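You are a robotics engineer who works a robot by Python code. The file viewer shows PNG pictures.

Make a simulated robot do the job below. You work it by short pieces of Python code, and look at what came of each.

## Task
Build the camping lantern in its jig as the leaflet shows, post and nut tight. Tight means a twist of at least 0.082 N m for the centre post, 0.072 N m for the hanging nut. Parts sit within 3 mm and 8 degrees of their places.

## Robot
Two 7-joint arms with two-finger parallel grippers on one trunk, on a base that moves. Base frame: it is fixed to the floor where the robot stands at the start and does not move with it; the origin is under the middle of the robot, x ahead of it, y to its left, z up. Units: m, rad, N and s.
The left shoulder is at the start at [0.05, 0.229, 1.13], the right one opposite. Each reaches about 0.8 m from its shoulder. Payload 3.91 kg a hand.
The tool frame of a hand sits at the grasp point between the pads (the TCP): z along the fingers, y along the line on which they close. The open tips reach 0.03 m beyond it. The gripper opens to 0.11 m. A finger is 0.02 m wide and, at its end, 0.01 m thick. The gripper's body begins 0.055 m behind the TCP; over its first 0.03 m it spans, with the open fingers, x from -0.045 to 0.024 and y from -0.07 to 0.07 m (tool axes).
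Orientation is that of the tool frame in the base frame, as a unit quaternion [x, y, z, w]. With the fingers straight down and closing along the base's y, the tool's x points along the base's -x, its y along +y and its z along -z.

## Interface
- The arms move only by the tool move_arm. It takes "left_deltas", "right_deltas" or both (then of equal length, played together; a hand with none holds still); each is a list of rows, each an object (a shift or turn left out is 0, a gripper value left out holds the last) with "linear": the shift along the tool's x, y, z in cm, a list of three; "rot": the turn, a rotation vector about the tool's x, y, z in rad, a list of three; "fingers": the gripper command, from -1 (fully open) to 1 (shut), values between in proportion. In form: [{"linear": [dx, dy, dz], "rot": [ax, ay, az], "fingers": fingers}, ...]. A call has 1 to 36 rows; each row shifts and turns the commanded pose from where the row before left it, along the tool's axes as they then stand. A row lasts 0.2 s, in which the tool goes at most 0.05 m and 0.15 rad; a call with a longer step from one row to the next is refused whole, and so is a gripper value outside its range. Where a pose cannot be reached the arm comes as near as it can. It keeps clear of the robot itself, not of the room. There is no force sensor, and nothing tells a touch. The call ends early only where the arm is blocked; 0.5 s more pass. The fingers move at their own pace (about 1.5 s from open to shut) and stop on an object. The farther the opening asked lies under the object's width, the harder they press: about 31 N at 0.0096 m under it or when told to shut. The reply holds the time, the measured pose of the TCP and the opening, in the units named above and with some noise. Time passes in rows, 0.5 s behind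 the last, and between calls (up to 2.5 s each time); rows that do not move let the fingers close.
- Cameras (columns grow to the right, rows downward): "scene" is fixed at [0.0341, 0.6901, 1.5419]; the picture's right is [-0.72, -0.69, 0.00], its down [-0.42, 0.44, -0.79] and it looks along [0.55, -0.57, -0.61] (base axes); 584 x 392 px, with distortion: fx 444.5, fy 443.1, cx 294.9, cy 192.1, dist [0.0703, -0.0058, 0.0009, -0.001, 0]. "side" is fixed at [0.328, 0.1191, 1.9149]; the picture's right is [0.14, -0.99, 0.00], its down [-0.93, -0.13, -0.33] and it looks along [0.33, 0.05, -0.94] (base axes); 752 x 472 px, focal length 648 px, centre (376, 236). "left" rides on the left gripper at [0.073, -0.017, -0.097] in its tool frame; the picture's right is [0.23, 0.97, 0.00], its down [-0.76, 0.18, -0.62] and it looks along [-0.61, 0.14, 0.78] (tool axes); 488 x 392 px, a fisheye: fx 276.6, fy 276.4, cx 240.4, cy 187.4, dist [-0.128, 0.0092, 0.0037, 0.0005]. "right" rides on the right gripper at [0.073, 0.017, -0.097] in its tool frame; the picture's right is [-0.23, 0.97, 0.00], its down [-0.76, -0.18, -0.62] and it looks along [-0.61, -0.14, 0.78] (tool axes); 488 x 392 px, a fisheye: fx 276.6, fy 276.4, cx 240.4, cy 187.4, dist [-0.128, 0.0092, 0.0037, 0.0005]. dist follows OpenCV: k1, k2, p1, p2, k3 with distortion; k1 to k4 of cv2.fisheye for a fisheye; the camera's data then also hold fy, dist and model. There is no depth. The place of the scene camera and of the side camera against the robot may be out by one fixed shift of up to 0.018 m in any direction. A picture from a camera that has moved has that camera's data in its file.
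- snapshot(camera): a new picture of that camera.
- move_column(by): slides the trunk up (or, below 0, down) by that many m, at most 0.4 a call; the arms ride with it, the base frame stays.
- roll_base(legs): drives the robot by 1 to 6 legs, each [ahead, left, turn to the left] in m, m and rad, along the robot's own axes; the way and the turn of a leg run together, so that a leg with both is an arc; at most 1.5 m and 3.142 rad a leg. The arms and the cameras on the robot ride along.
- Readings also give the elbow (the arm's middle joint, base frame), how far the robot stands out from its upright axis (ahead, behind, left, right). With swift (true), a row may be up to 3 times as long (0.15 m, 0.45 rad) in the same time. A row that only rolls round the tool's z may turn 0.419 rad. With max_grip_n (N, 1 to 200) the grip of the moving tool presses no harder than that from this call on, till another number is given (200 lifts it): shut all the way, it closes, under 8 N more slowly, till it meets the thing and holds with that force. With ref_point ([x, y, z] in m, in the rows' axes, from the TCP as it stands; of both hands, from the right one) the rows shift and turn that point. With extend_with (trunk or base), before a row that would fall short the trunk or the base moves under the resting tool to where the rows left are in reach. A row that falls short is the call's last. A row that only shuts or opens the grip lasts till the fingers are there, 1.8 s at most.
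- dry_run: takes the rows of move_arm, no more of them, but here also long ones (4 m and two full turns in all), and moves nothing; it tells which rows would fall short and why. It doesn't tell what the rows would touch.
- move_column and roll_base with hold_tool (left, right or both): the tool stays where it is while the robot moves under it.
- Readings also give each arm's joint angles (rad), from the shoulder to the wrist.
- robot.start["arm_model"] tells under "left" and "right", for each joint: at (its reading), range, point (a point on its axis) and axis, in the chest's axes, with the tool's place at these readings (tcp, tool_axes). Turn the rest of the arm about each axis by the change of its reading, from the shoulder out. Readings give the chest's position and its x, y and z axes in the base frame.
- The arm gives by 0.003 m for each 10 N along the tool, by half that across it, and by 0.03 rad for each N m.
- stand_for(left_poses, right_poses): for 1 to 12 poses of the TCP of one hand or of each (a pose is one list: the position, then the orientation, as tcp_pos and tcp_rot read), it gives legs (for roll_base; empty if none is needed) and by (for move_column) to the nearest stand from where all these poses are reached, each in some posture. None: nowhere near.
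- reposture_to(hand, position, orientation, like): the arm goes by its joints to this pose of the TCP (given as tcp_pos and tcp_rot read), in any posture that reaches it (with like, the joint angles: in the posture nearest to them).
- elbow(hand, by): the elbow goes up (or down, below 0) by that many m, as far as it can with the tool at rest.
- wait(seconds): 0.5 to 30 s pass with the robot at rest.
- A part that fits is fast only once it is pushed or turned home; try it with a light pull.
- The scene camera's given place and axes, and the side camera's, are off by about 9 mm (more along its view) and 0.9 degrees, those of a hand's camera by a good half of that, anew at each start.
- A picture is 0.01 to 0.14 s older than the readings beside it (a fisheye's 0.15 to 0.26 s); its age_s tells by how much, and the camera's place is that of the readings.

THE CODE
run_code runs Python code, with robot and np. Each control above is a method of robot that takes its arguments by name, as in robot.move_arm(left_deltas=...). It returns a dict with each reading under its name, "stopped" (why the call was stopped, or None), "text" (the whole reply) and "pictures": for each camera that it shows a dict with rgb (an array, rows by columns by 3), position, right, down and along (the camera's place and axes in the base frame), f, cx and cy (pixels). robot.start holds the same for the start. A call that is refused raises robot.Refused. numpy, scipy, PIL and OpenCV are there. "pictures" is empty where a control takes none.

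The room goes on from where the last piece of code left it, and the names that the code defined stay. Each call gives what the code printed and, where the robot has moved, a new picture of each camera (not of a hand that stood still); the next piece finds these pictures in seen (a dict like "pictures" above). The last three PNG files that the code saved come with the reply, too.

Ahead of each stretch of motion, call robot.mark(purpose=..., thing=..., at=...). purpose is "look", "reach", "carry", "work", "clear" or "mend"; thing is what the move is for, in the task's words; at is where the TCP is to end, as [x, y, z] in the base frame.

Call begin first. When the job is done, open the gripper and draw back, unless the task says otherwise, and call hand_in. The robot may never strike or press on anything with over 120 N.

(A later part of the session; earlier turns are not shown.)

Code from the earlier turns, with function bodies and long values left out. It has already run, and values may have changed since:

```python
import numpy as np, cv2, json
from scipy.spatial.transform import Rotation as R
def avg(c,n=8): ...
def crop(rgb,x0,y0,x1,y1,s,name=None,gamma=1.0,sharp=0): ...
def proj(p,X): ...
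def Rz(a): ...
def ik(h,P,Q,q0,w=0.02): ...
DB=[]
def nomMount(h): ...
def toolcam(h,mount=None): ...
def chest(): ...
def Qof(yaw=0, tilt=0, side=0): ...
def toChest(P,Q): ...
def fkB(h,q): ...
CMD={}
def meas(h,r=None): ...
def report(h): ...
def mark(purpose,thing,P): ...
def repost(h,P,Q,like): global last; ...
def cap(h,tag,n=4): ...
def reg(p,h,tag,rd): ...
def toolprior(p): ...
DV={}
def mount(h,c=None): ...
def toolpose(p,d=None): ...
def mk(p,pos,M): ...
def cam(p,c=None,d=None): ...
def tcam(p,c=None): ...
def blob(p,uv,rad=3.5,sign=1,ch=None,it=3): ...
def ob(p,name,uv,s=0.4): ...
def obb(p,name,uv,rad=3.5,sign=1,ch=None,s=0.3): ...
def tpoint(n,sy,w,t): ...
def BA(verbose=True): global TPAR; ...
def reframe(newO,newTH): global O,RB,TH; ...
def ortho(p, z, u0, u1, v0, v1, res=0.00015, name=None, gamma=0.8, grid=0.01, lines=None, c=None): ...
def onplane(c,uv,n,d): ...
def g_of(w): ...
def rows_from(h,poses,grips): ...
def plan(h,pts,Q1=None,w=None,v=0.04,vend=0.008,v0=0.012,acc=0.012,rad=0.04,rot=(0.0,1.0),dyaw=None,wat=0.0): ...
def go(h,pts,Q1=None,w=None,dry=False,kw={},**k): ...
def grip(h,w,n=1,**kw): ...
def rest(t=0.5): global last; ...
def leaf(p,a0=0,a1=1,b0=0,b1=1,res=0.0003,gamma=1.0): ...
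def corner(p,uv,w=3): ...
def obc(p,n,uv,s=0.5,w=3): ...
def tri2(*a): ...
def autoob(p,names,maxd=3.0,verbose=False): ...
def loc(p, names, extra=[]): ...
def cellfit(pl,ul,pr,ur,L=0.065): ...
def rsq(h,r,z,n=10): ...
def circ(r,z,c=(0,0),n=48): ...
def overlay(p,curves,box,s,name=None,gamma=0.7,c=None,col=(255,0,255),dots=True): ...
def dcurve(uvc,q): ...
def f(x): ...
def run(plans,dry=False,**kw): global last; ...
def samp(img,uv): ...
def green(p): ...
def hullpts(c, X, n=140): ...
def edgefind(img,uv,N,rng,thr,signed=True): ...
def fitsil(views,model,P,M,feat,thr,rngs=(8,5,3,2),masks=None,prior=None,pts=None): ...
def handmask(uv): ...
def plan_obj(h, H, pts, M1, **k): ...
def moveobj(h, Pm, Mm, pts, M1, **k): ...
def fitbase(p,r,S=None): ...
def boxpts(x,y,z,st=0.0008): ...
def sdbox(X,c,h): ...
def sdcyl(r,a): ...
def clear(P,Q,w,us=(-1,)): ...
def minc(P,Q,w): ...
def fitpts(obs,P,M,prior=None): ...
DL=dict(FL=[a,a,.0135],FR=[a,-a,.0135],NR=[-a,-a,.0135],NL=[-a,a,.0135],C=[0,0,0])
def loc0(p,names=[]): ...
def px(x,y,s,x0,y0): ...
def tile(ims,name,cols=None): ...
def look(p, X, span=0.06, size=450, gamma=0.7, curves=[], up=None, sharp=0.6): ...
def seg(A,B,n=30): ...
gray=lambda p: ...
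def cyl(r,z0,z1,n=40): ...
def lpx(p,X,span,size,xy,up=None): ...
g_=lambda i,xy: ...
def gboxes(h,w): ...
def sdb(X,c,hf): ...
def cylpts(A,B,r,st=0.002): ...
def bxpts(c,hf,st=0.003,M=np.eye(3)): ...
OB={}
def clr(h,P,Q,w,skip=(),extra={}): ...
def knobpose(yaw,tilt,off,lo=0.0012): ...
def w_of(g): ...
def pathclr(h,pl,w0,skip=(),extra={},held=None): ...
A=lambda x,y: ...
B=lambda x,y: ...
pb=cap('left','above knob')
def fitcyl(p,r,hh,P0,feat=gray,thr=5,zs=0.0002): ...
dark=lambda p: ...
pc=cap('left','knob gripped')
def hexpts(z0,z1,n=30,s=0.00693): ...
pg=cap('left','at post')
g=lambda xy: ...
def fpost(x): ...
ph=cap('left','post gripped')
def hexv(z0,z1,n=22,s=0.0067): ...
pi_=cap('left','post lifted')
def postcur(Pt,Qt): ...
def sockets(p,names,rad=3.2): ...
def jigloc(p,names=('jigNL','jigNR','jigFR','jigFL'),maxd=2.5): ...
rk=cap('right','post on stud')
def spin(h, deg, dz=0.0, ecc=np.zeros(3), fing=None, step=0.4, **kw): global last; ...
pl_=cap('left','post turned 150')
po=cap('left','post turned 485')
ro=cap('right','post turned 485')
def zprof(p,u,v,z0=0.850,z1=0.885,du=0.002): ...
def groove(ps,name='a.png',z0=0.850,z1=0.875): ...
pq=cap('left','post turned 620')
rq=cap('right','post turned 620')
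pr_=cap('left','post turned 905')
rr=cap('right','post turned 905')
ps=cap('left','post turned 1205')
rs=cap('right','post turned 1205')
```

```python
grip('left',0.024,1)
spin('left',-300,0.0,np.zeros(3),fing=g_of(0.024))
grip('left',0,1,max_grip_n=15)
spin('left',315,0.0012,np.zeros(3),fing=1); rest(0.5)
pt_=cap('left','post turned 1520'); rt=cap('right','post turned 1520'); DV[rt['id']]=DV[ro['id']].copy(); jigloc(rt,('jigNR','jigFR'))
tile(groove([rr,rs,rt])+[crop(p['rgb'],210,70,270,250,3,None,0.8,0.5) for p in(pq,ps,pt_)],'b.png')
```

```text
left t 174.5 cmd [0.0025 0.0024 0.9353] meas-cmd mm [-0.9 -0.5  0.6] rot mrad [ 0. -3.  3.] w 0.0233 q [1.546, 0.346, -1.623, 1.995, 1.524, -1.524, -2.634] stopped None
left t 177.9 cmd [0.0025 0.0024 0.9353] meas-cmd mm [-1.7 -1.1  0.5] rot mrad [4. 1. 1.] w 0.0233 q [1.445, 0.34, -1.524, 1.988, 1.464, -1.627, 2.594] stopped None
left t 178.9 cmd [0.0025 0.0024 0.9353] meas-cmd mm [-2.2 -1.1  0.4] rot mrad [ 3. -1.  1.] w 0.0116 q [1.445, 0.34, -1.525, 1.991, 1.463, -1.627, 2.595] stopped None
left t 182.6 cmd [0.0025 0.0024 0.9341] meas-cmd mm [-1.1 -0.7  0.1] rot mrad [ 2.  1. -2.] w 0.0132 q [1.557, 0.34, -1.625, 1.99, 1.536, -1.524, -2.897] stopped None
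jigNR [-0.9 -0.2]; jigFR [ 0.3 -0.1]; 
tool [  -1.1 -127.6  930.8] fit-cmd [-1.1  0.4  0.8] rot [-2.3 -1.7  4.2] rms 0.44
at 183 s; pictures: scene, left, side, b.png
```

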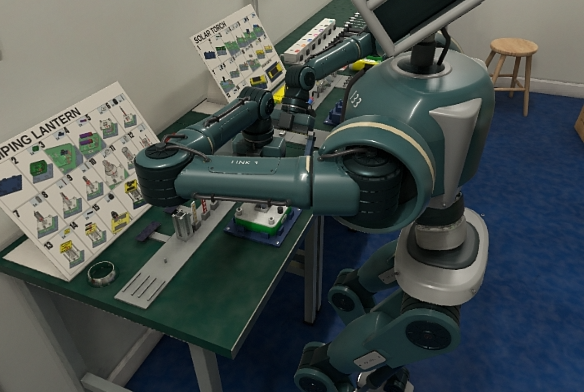

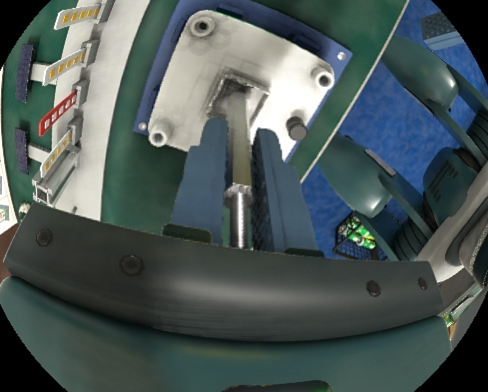

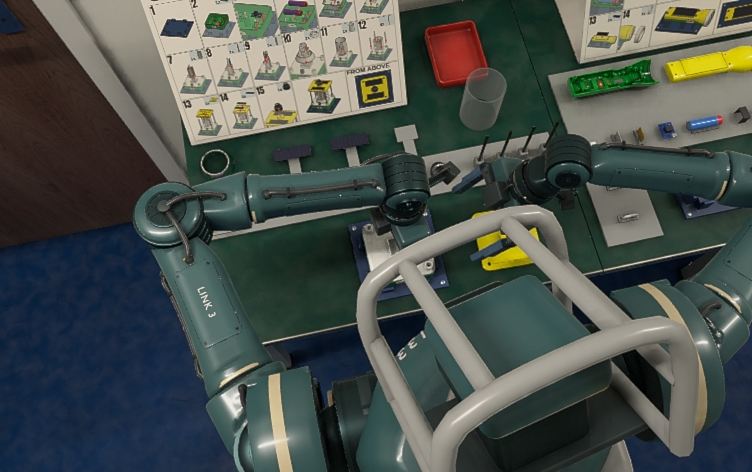

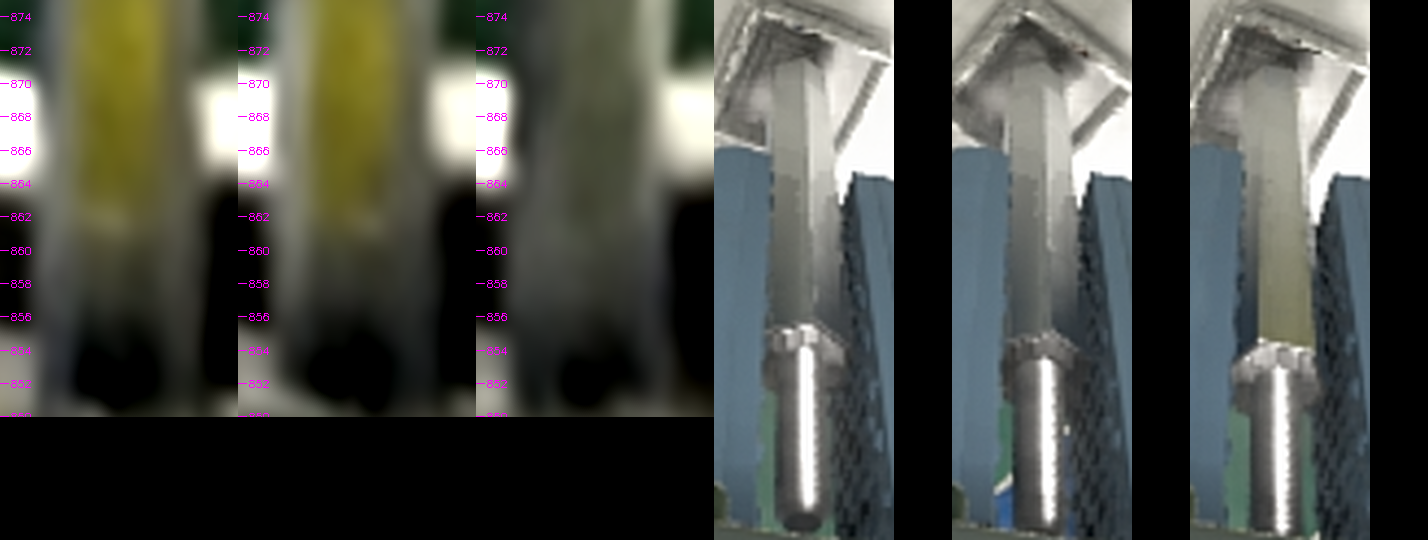

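```python
P,Q=CMD['left']
t=np.radians(4.5)
last=robot.move_arm(left_deltas=[{'fingers':1},{'rot':[0,0,t/2],'fingers':1},{'rot':[0,0,t/2],'fingers':1}],max_grip_n=25)
CMD['left']=(P,Q@R.from_rotvec([0,0,t]).as_matrix()); report('left'); rest(0.5)
pu=cap('left','post nipped'); ru=cap('right','post nipped'); DV[ru['id']]=DV[rt['id']].copy()
tile(groove([rt,ru])+[crop(p['rgb'],210,150,270,230,6,None,0.8,0.5) for p in(pt_,pu)],'b.png')
```

```text
left t 184.0 cmd [0.0025 0.0024 0.9341] meas-cmd mm [-1.2 -0.8  0.1] rot mrad [-1.  2.  9.] w 0.0127 q [1.557, 0.34, -1.625, 1.99, 1.536, -1.524, -2.967] stopped None
at 184 s; pictures: scene, left, side, b.png
```

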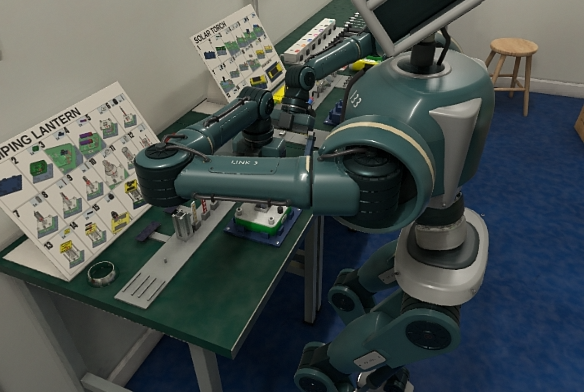

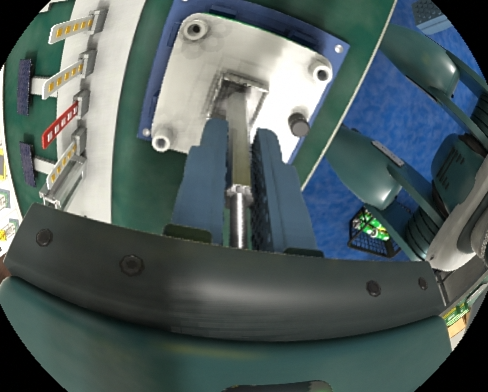

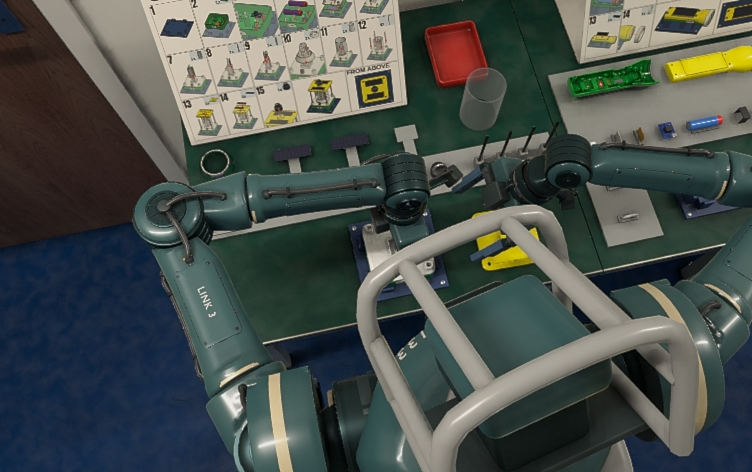

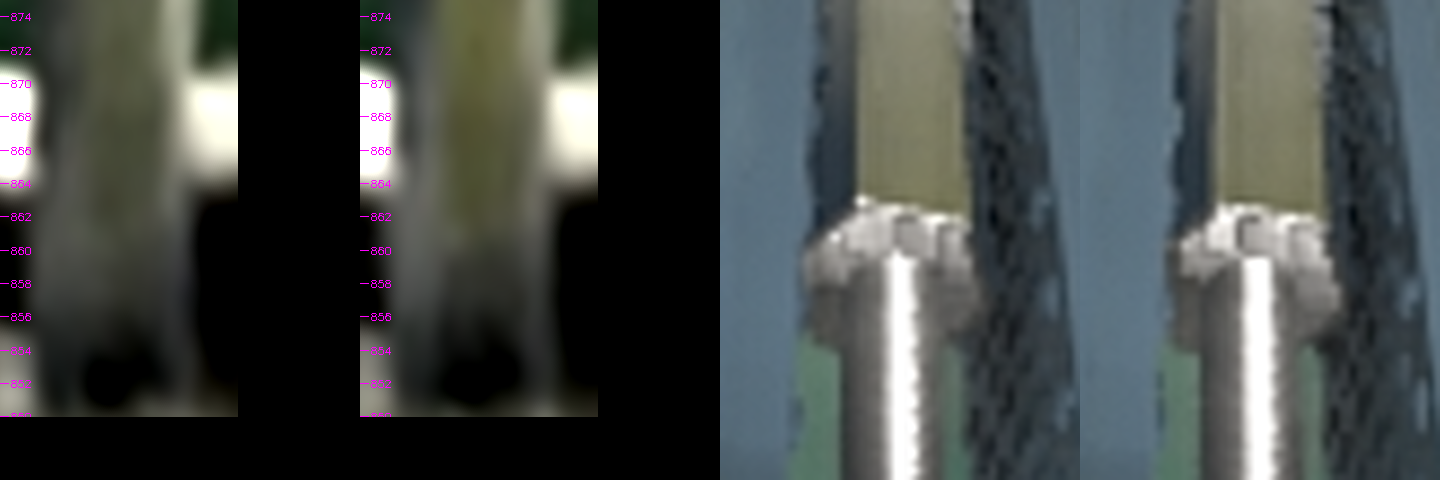

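```python
ims=[ortho(p,0.876,0.128,0.172,0.106,0.150,0.0001,None,0.9,0.01) for p in(pg,ph,pi_,pq,pl_,DB[3])]
tile(ims,'a.png',3)
tile([look(p,[0.15,0.128,0.845],0.1,480) for p in(pb,pc,DB[42],DB[51],DB[0],pl_)],'b.png',3)
```

```text
at 184 s; pictures: a.png, b.png
```

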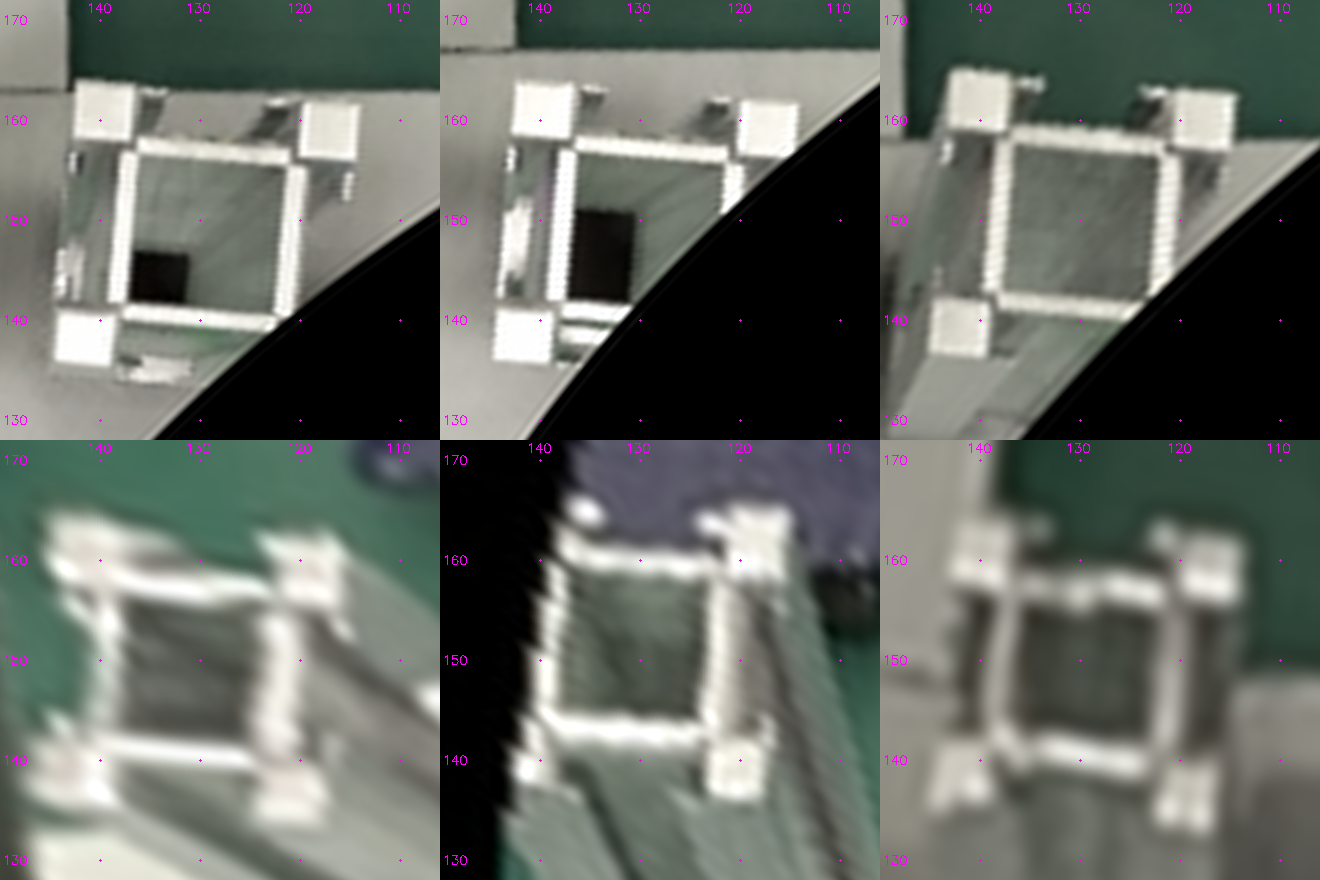

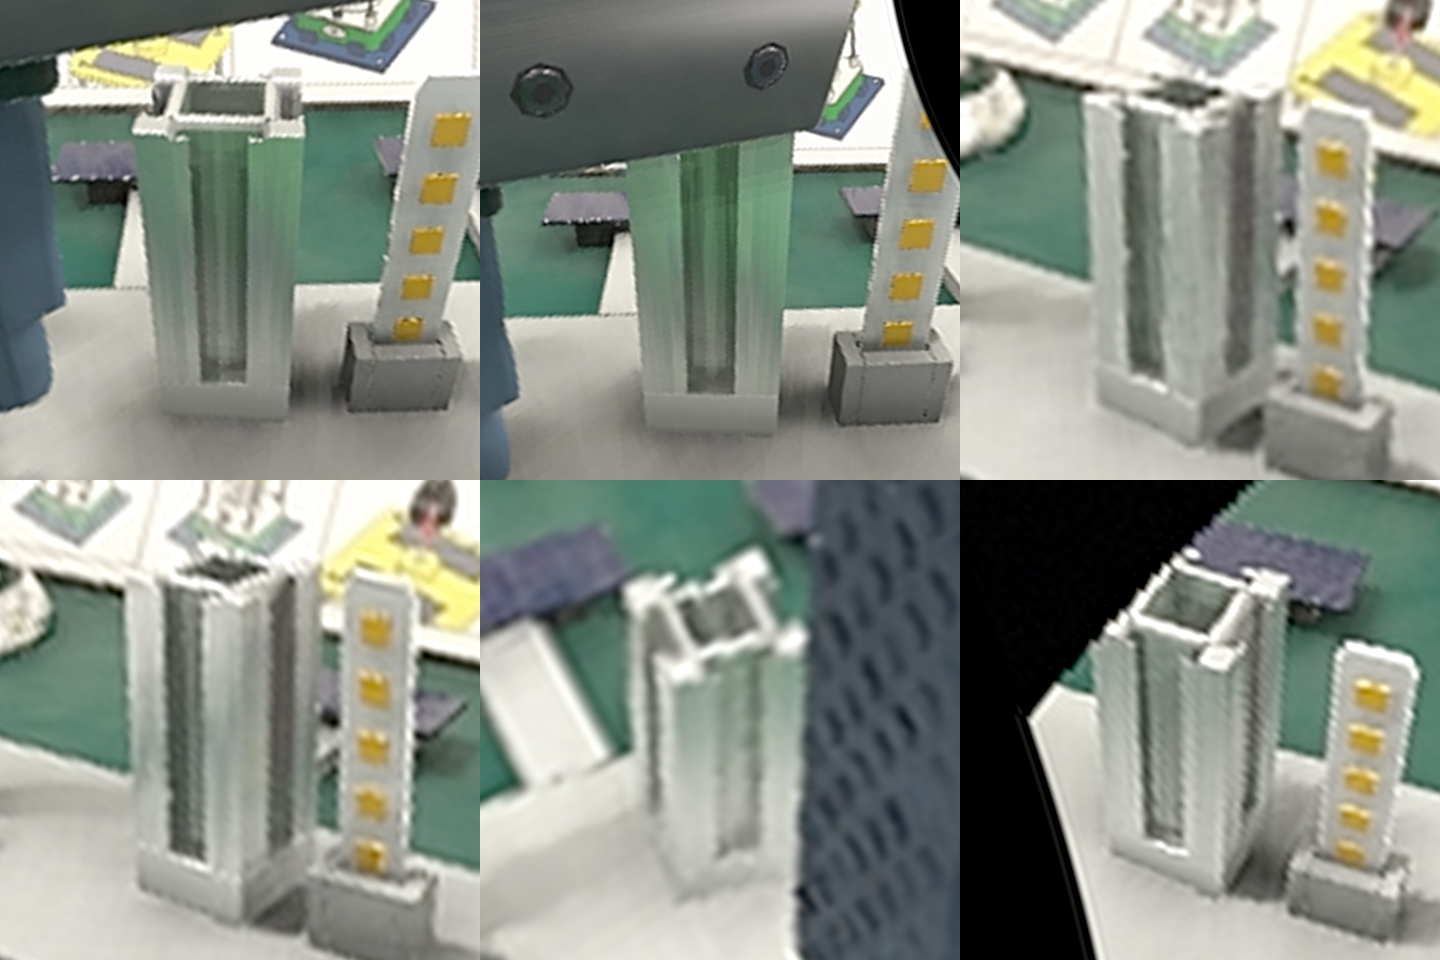

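```python
PST=np.array([0.0012,0.0012])
OB['post']=np.r_[cylpts([*PST,0.845],[*PST,0.9485],0.0067),cylpts([*PST,0.9485],[*PST,0.975],0.003)]
OB['sink']=bxpts([0.1486,0.1293,0.840],np.array([0.0142,0.0142,0.036]),M=Rz(np.radians(-5.3)))
print(Rz(0.1))
mark('clear','centre post',[0.0025,0.0024,1.02])
grip('left',0.046,1,max_grip_n=200)
Hh=np.array([0.1486,0.1293,0.915]); Q1=Qof(-95.3)
P0,Q0=CMD['left']; y0=np.degrees(np.arctan2(-Q0[1,0],-Q0[0,0])); print(y0)
pl=plan('left',[P0+[0,0,0.095],[0.06,0.055,1.03],Hh+[0,0,0.07],Hh],Q1,w=0.046,v=0.03,rad=0.02,dyaw=np.radians(-95.3-(y0-360)))
print(len(pl[0]),pathclr('left',pl,0.046))
print([(np.round(p,3).tolist(),round(float(np.degrees(np.arctan2(-q[1,0],-q[0,0]))))) for p,q in pl[0]])
run({'left':pl},dry=True)
```

```text
[[ 0.995  -0.0998  0.    ]
 [ 0.0998  0.995   0.    ]
 [ 0.      0.      1.    ]]
left t 185.2 cmd [0.0025 0.0024 0.9341] meas-cmd mm [-1.  -1.5  0.5] rot mrad [ 4. -5.  1.] w 0.0457 q [1.559, 0.34, -1.627, 1.993, 1.531, -1.525, -2.972] stopped None
95.50000000000009
22 [(12.6, 'sink', 'tip', [0.149, 0.129, 0.915]), (14.7, 'post', 'tip', [0.002, 0.002, 0.966]), (27.2, 'led1', 'tip', [0.149, 0.129, 0.915]), (65.9, 'led2', 'tip', [0.149, 0.129, 0.928])]
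[([0.002, 0.002, 0.949], 103), ([0.002, 0.002, 0.966], 111), ([0.002, 0.002, 0.982], 118), ([0.002, 0.002, 0.998], 126), ([0.003, 0.003, 1.015], 134), ([0.01, 0.009, 1.027], 142), ([0.021, 0.02, 1.029], 150), ([0.033, 0.031, 1.03], 157), ([0.045, 0.042, 1.03], 165), ([0.058, 0.053, 1.029], 173), ([0.07, 0.063, 1.025], -179), ([0.081, 0.073, 1.019], -172), ([0.093, 0.083, 1.013], -164), ([0.104, 0.092, 1.007], -156), ([0.116, 0.102, 1.001], -148), ([0.128, 0.112, 0.996], -140), ([0.139, 0.121, 0.989], -133), ([0.147, 0.128, 0.977], -125), ([0.149, 0.129, 0.961], -117), ([0.149, 0.129, 0.944], -109), ([0.149, 0.129, 0.928], -102), ([0.149, 0.129, 0.915], -95)]
22 rows every row is in reach
at 185 s; pictures: scene, left, side
```

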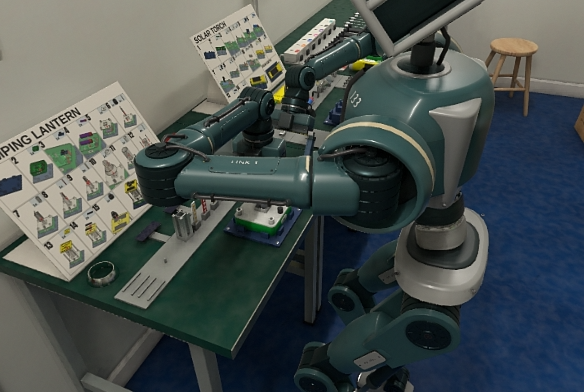

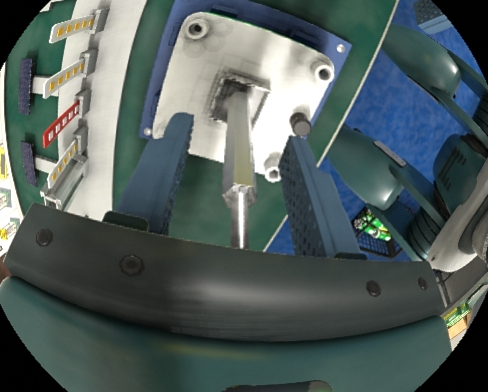

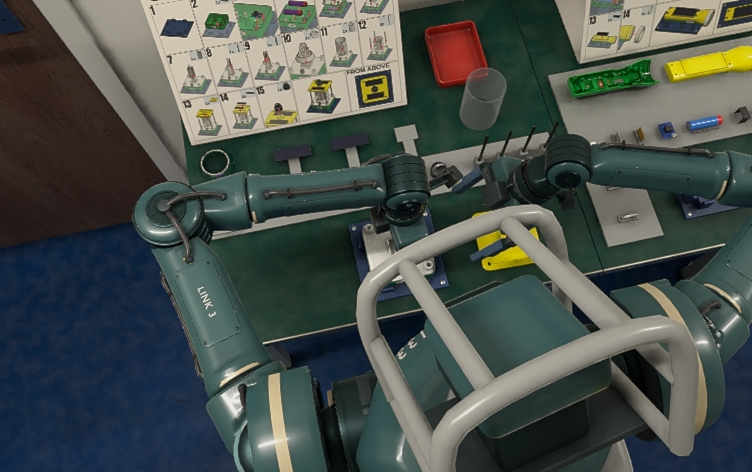

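```python
pv_=cap('left','post released'); rv_=cap('right','post released')
mark('reach','heat sink',[0.1486,0.1293,0.889])
run({'left':pl}); rest(0.5)
pw=cap('left','above heat sink'); rw=cap('right','post in'); jigloc(rw,('jigNR','jigFR'))
loc(pw,['led2','led3','led4','matFR','matNR','jigFL','jigFR','p1NL','p1FL'])
S4=avg('side',6); reg(S4,'side','post in',None)
crop(pw['rgb'],0,0,488,392,2,'a.png',0.8,0.5)
tile([ortho(pw,0.876,0.128,0.172,0.106,0.150,0.00007,None,0.9,0.01),look(rw,[0.001,0.001,0.9],0.13,629)],'b.png')
```

```text
left t 190.0 cmd [0.1486 0.1293 0.915 ] meas-cmd mm [-1.2 -0.4  1. ] rot mrad [3. 2. 0.] w 0.0457 q [1.602, 0.585, -1.698, 1.611, 1.59, -1.461, -0.649] stopped None
jigNR [-1.1 -0.4]; jigFR [ 0.5 -0.4]; 
tool [  -0.8 -127.7  930.6] fit-cmd [-0.8  0.3  0.6] rot [-1.7 -1.1  4.2] rms 0.4
led2 [0. 0.]; led3 [-0. -0.]; led4 [ 0. -0.]; matFR [-0.8 -1.6]; matNR [0. 0.]; jigFL [ 1.6 -1.1]; jigFR [2.9 7.4]; p1NL [-0. -0.]; p1FL [-0.1 -0.8]; 
tool [147.7 129.4 916.1] fit-cmd [-0.9  0.1  1.1] rot [ 2.7 -0.1 -2.4] rms 0.62
at 191 s; pictures: scene, left, side, a.png, b.png
```

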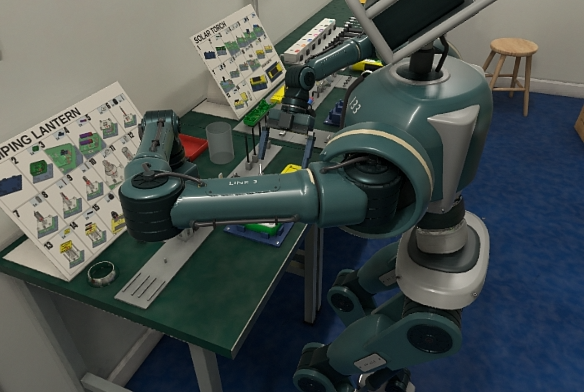

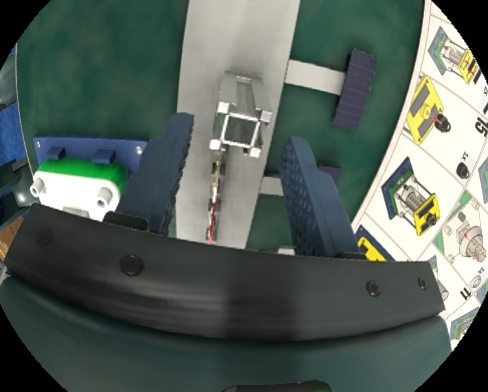

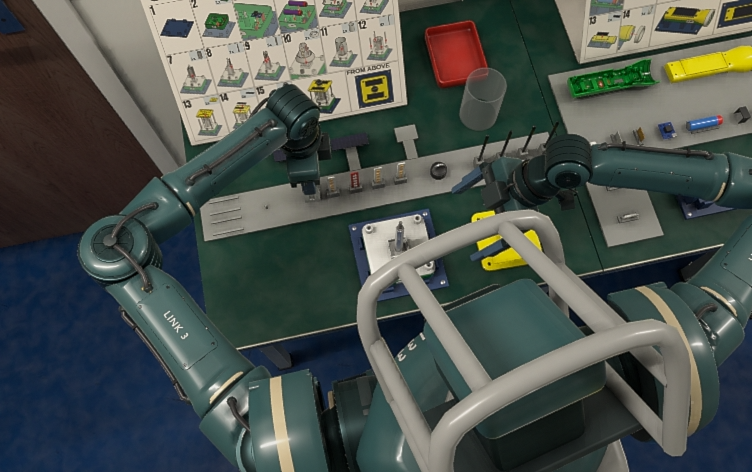

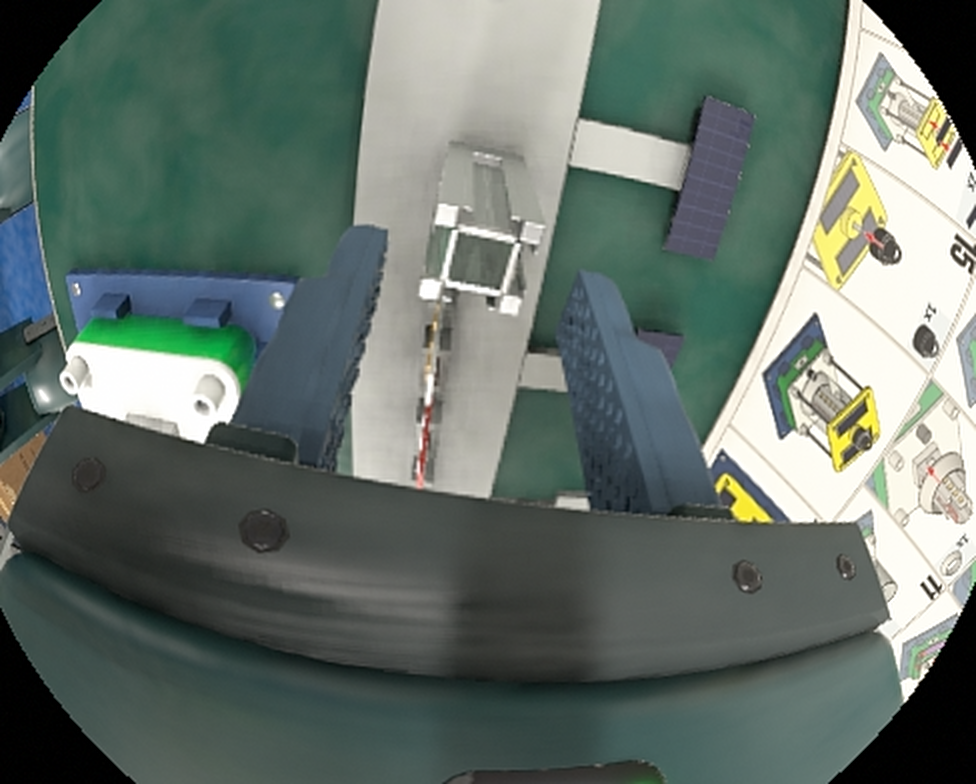

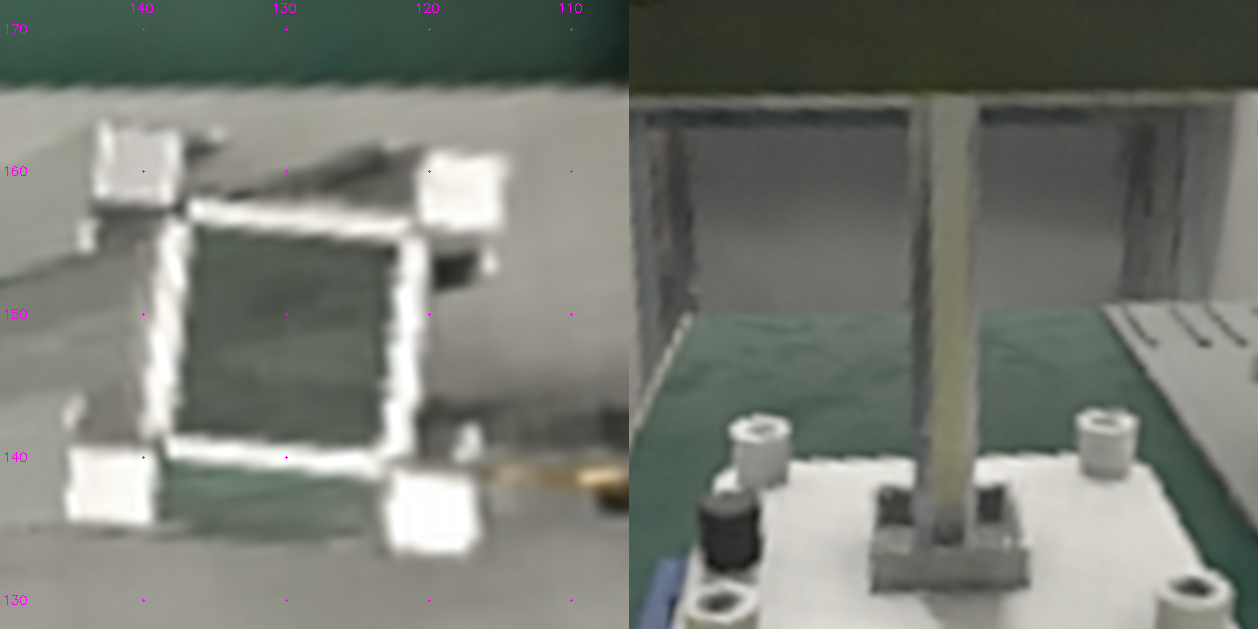

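```python
P0,Q0=CMD['left']
go('left',[[P0[0]+0.0006,P0[1]+0.0004,0.8882]],Qof(-94.7),w=0.04,v=0.012,v0=0.008,vend=0.004)
grip('left',0,1,max_grip_n=25); rest(0.5)
px_=cap('left','heat sink gripped'); jigloc(px_,('jigFL','jigNL'))
Pt,Qt=toolpose(px_)
tile([ortho(px_,0.876,0.128,0.172,0.106,0.150,0.00007,None,0.9,0.01),crop(px_['rgb'],180,60,310,220,4,None,0.8,0.5)],'b.png')
```

```text
left t 191.5 cmd [0.1492 0.1297 0.8882] meas-cmd mm [-2.2  0.1  0.9] rot mrad [ 3. -1. -6.] w 0.0398 q [1.553, 0.581, -1.716, 1.6, 1.548, -1.421, -0.646] stopped None
left t 192.5 cmd [0.1492 0.1297 0.8882] meas-cmd mm [-2.2  0.1  0.9] rot mrad [4. 0. 4.] w 0.0279 q [1.553, 0.581, -1.716, 1.6, 1.548, -1.421, -0.637] stopped None
jigFL [2.8 1.5]; jigNL [1.9 0.5]; 
tool [146.3 130.6 889.1] fit-cmd [-2.9  0.9  0.9] rot [4.4 2.2 3.8] rms 0.28
at 193 s; pictures: scene, left, side, b.png
```

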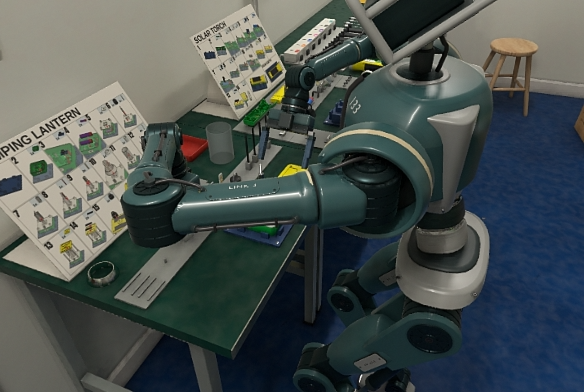

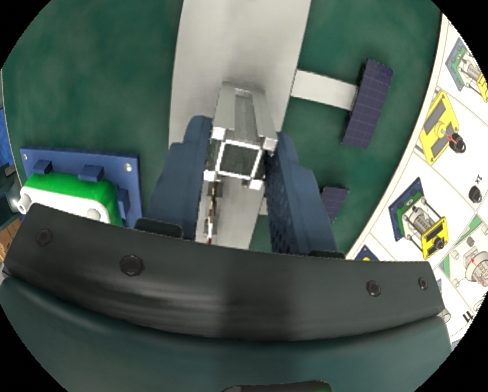

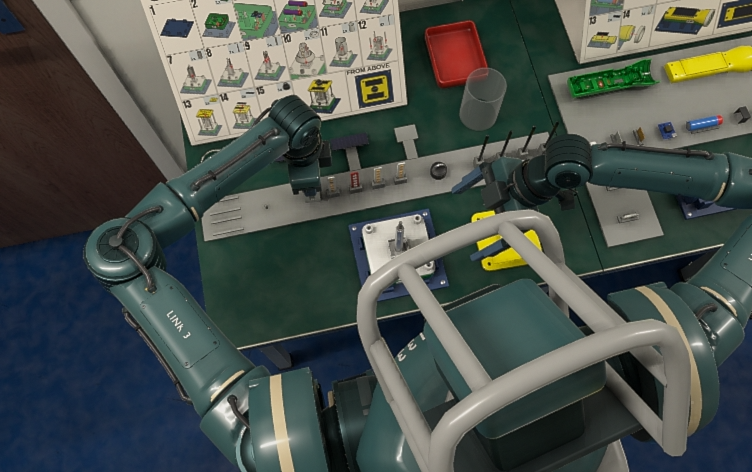

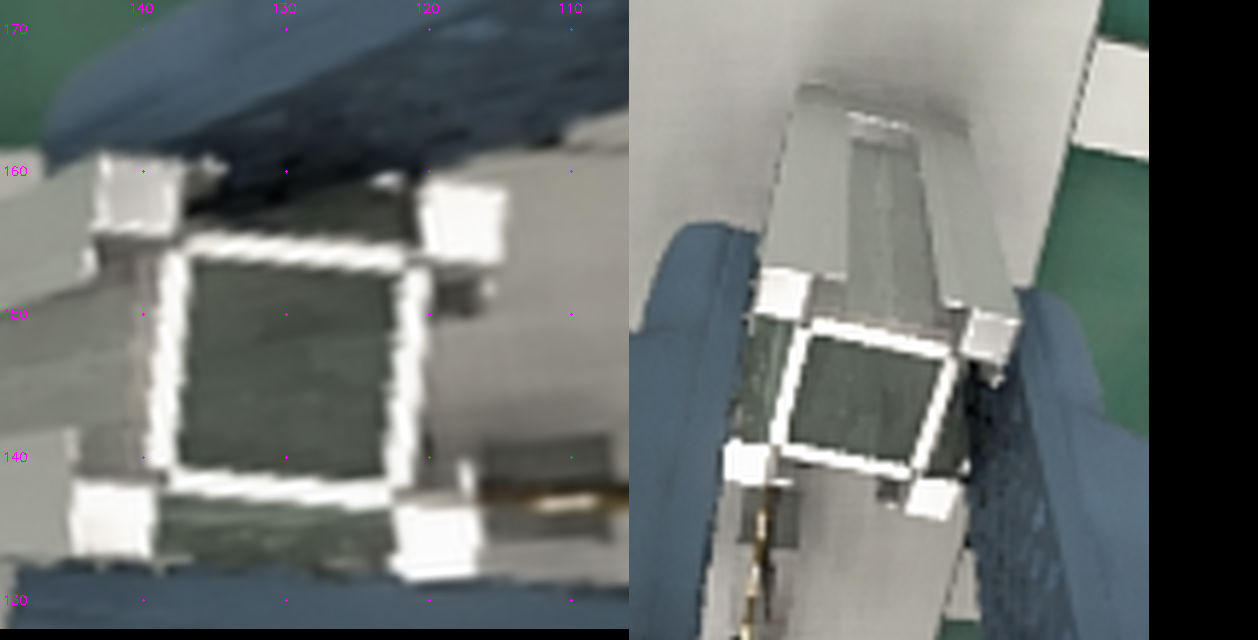

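```python
def o2uv(p,z,u,v): return proj(cam(p),np.array([[u/1e3,v/1e3,z]]))[0]
def opx(x,y,u1,v1,res): return (u1-y*res)*1e3,(v1-x*res)*1e3
b=0.01135; Lh=0.0715
obs=[]
for p,pk in[(px_,dict(FL=(137,196),FR=(462,222),NL=(113,519),NR=(437,544)))]:
    for n,xy in pk.items():
        u,v=opx(*xy,0.172,0.150,0.00007); obs.append((p,[b if n[0]=='F' else -b,b if n[1]=='L' else -b,0],o2uv(p,0.876,u,v),0.3))
obs+=[(px_,[-0.0142,0.0142,-Lh],px(170,86,4,180,60),0.6),(px_,[0.0142,0.0142,-Lh],px(338,124,4,180,60),0.6)]
Psk,Msk=fitpts(obs,np.array([0.146,0.130,0.876]),Rz(np.radians(-4.7)),prior=np.r_[0.01,0.01,0.0005,0.02,0.02,0.1])
Hsk=(Qt.T@(Psk-Pt),Qt.T@Msk); print(Hsk[0]*1e3,np.degrees(R.from_matrix(Hsk[1]@Qof(-90)).as_rotvec()),Qt.T@(Psk-Msk[:,2]*Lh-Pt)*1e3)
# deck and post
jigloc(pv_); 
ob_=sockets(pv_,['NR','NL','FR','FL'],4)+sockets(rw,['NR','FR'],3)
Pd,Md=fitpts(ob_,np.array([0.0015,0.0018,0.8443]),np.eye(3),prior=np.r_[0.02,0.02,0.0003,0.003,0.003,0.05])
cur=[h+[*Pd[:2],0.9485] for h in hexv(-0.1034,0)]+[rsq(0.01625,0.0005,0.010)@Md.T+Pd]+[circ(0.0033,0,DL[n][:2],12)@Md.T+Pd+[0,0,0.0135] for n in('NR','NL','FR','FL')]
tile([overlay(pv_,cur,(140,10,340,250),3,None,1.3),look(rw,[0.001,0.001,0.9],0.13,720,curves=cur)],'a.png')
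tile([look(p,[0.001,0.001,0.91],0.16,700,curves=cur+[seg([*Pd[:2],0.9485],[*Pd[:2],0.9748],5)]) for p in(S4,)],'b.png')
```

```text
P [146.1  129.82 875.88] rot deg [-0.44 -0.31 -4.4 ] res [-0.3  0.4  0.5  0.4 -0.1 -0.4 -0.  -0.2  0.1  0.1 -0.4 -0.4]
[-0.8557 -0.0612 13.2121] [-0.4739 -0.6706 -0.0762] [-1.6922  0.5308 84.7047]
jigNR [-3.3  0.4]; jigFL [-0.3  0.3]; 
tool [  1.5   0.7 935.8] fit-cmd [-1.  -1.7  1.7] rot [ 2.4 -3.5  0.5] rms 0.7
NR [ 1.  -3.2]; NL [ 2.3 -2.6]; FR [ 3.9 -3.9]; FL [-1.3 -4.7]; NR [ 1.6 -0.2]; FR [ 0.1 -0.2]; P [  1.95   0.02 844.79] rot deg [-0.12 -0.07 -0.79] res [ 2.8  1.3 -3.4  0.4 -2.1 -1.3  3.5  1.8 -1.6 -1.8 -1.  -2.5]
at 193 s; pictures: a.png, b.png
```

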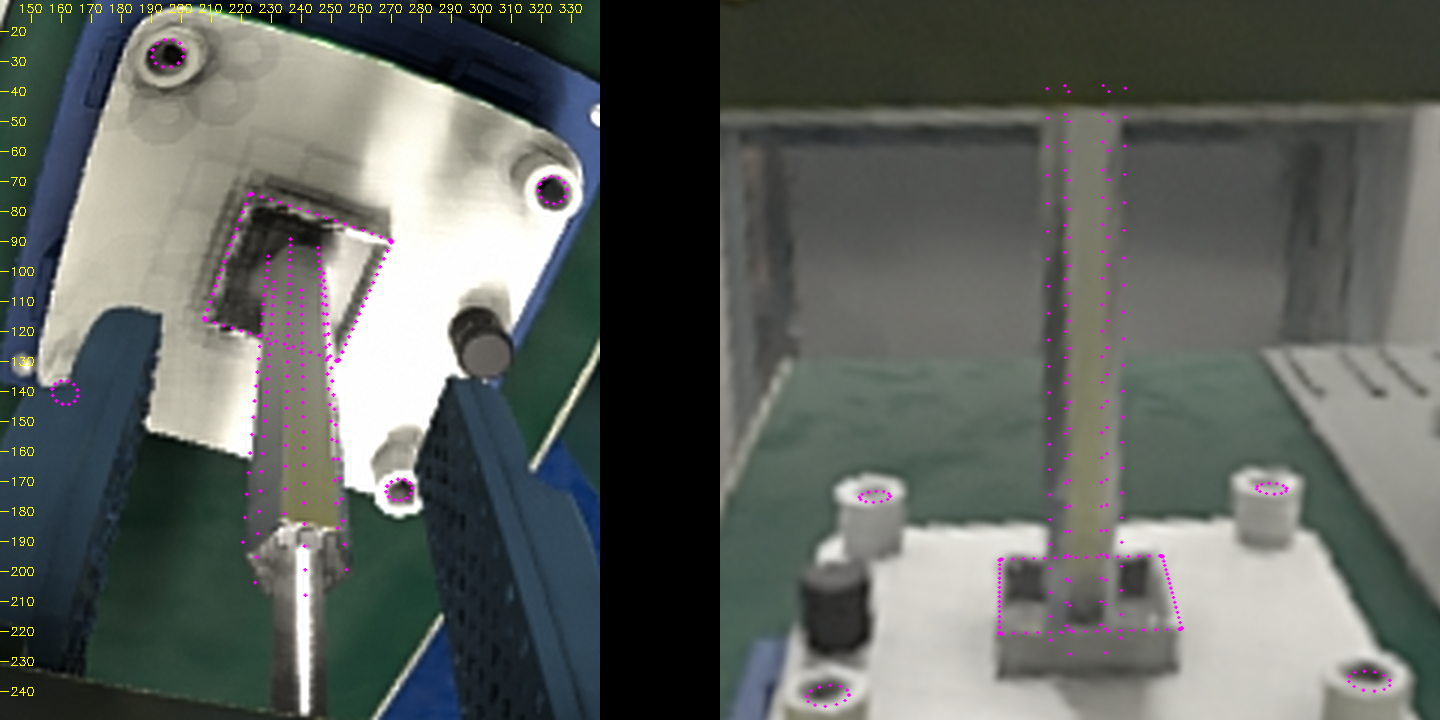

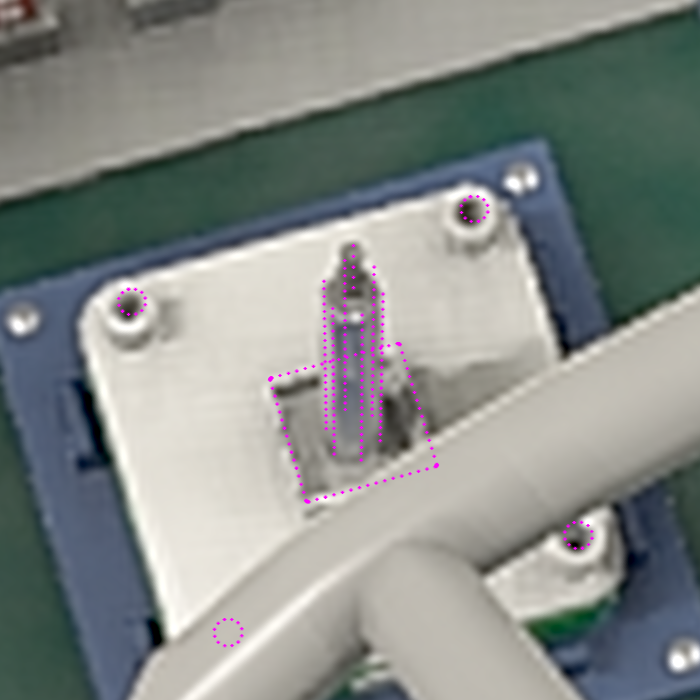

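```python
Msk0=R.from_rotvec([-0.003,-0.002,0]).as_matrix()@Rz(np.radians(-4.4))
Hsk=(Qt.T@(Psk-Msk0[:,2]*Lh-Pt),Qt.T@Msk0); print(Hsk[0]*1e3)
PST=np.array([0.0012,0.0007]); P0,Q0=CMD['left']
M1=Rz(np.radians(-0.8)); e=np.array([-0.001,0,0.0008])
B0=P0+Q0@Hsk[0]; T=np.array([*PST,0.953])-e
mark('carry','heat sink',[0.0012,0.0007,0.929])
pl=plan_obj('left',Hsk,[B0+[0,0,0.06],[0.10,0.088,0.975],[0.03,0.025,1.003],T+[0,0,0.048],T],M1,v=0.04,v0=0.01,vend=0.004,rad=0.018)
print(np.round(np.array([p+q@Hsk[0] for p,q in pl[0]]),3))
run({'left':pl},dry=True)
```

```text
[-1.3567  0.2789 84.7095]
[[0.149 0.128 0.818]
 [0.149 0.128 0.844]
 [0.143 0.123 0.878]
 [0.128 0.111 0.911]
 [0.114 0.099 0.944]
 [0.097 0.085 0.974]
 [0.07  0.061 0.987]
 [0.044 0.037 0.998]
 [0.016 0.012 1.002]
 [0.002 0.001 0.981]
 [0.002 0.001 0.961]
 [0.002 0.001 0.952]]
12 rows every row is in reach
at 193 s; pictures: scene, side
```

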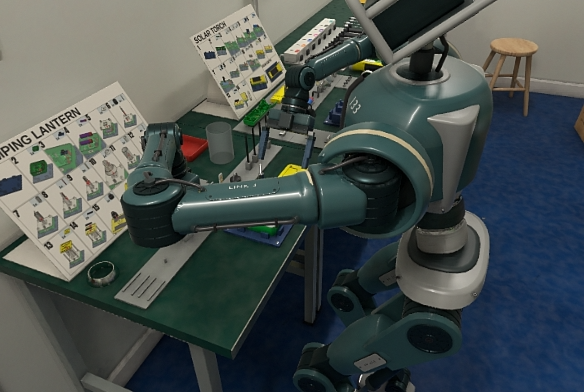

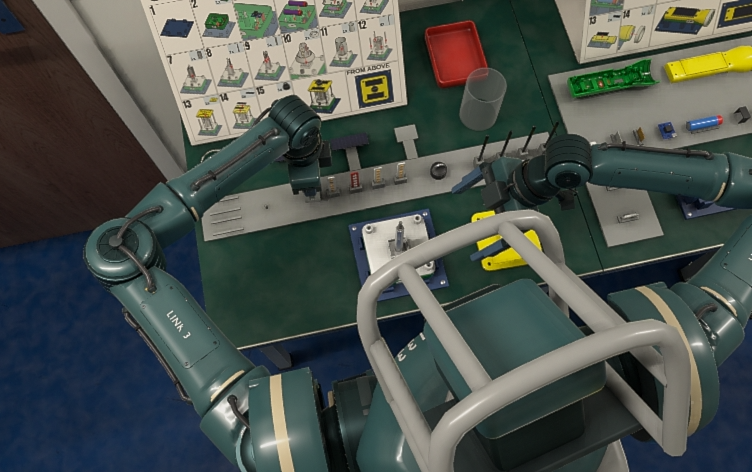

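```python
def chain(h,*fs):
    # each f() plans from CMD[h]; the plans are joined
    c0=CMD[h]; ps=[]; gs=[]
    try:
        for f in fs:
            p,g=f(); ps+=list(p); gs+=list(g); CMD[h]=(p[-1][0],p[-1][1])
    finally: CMD[h]=c0
    return ps,gs
pl=chain('left',lambda:plan_obj('left',Hsk,[B0+[0,0,0.105],[0.09,0.08,0.98],T+[0.015,0.013,0.048],T+[0,0,0.036]],M1,v=0.04,v0=0.01,vend=0.008,rad=0.018),
         lambda:plan_obj('left',Hsk,[T],M1,v=0.01,v0=0.006,vend=0.004))
print(np.round(np.array([p+q@Hsk[0] for p,q in pl[0]]),3))
run({'left':pl}); rest(0.5)
py_=cap('left','sink over post'); ry=cap('right','sink over post'); jigloc(ry,('jigNR','jigFR')); jigloc(py_)
Pt,Qt=toolpose(py_); Bs=Pt+Qt@Hsk[0]; Ms=Qt@Hsk[1]; print(Bs*1e3,np.degrees(R.from_matrix(Ms).as_rotvec()))
cur=[h+[*PST,0.9485] for h in hexv(-0.1034,0)]+[rsq(0.01625,0.0005,0.010)@Md.T+[*PST,0.8445]]+[rsq(0.0142,0.0003,0)@Ms.T+Bs]
tile([overlay(py_,cur,(170,0,310,180),4,None,1.0),look(ry,[0.001,0.001,0.92],0.13,720,curves=cur)],'a.png')
```

```text
[[0.149 0.128 0.818]
 [0.149 0.128 0.843]
 [0.149 0.128 0.878]
 [0.144 0.124 0.913]
 [0.124 0.107 0.94 ]
 [0.103 0.09  0.965]
 [0.078 0.069 0.983]
 [0.051 0.045 0.991]
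 [0.027 0.023 0.997]
 [0.011 0.008 0.994]
 [0.002 0.001 0.988]
 [0.002 0.001 0.979]
 [0.002 0.001 0.97 ]
 [0.002 0.001 0.96 ]
 [0.002 0.001 0.952]]
left t 196.5 cmd [0.0023 0.0015 1.0369] meas-cmd mm [-0.9 -0.9  0.6] rot mrad [ 1. -2. -1.] w 0.0279 q [1.85, 0.339, -1.552, 1.946, 1.859, -1.585, 0.012] stopped None
jigNR [-1.1 -0.4]; jigFR [ 0.4 -0.5]; 
tool [  -0.7 -127.6  930.7] fit-cmd [-0.7  0.4  0.7] rot [-1.6 -1.2  4.3] rms 0.38
jigNR [0.4 0.7]; jigFR [-0.7 -0.1]; jigFL [-0.7 -1. ]; 
tool [   2.4    1.3 1037.4] fit-cmd [ 0.  -0.1  0.5] rot [ 0.9 -3.5 -2. ] rms 0.52
[  2.5305   0.6507 952.7093] [ 0.055  -0.1997 -0.916 ]
at 197 s; pictures: scene, left, side, a.png
```

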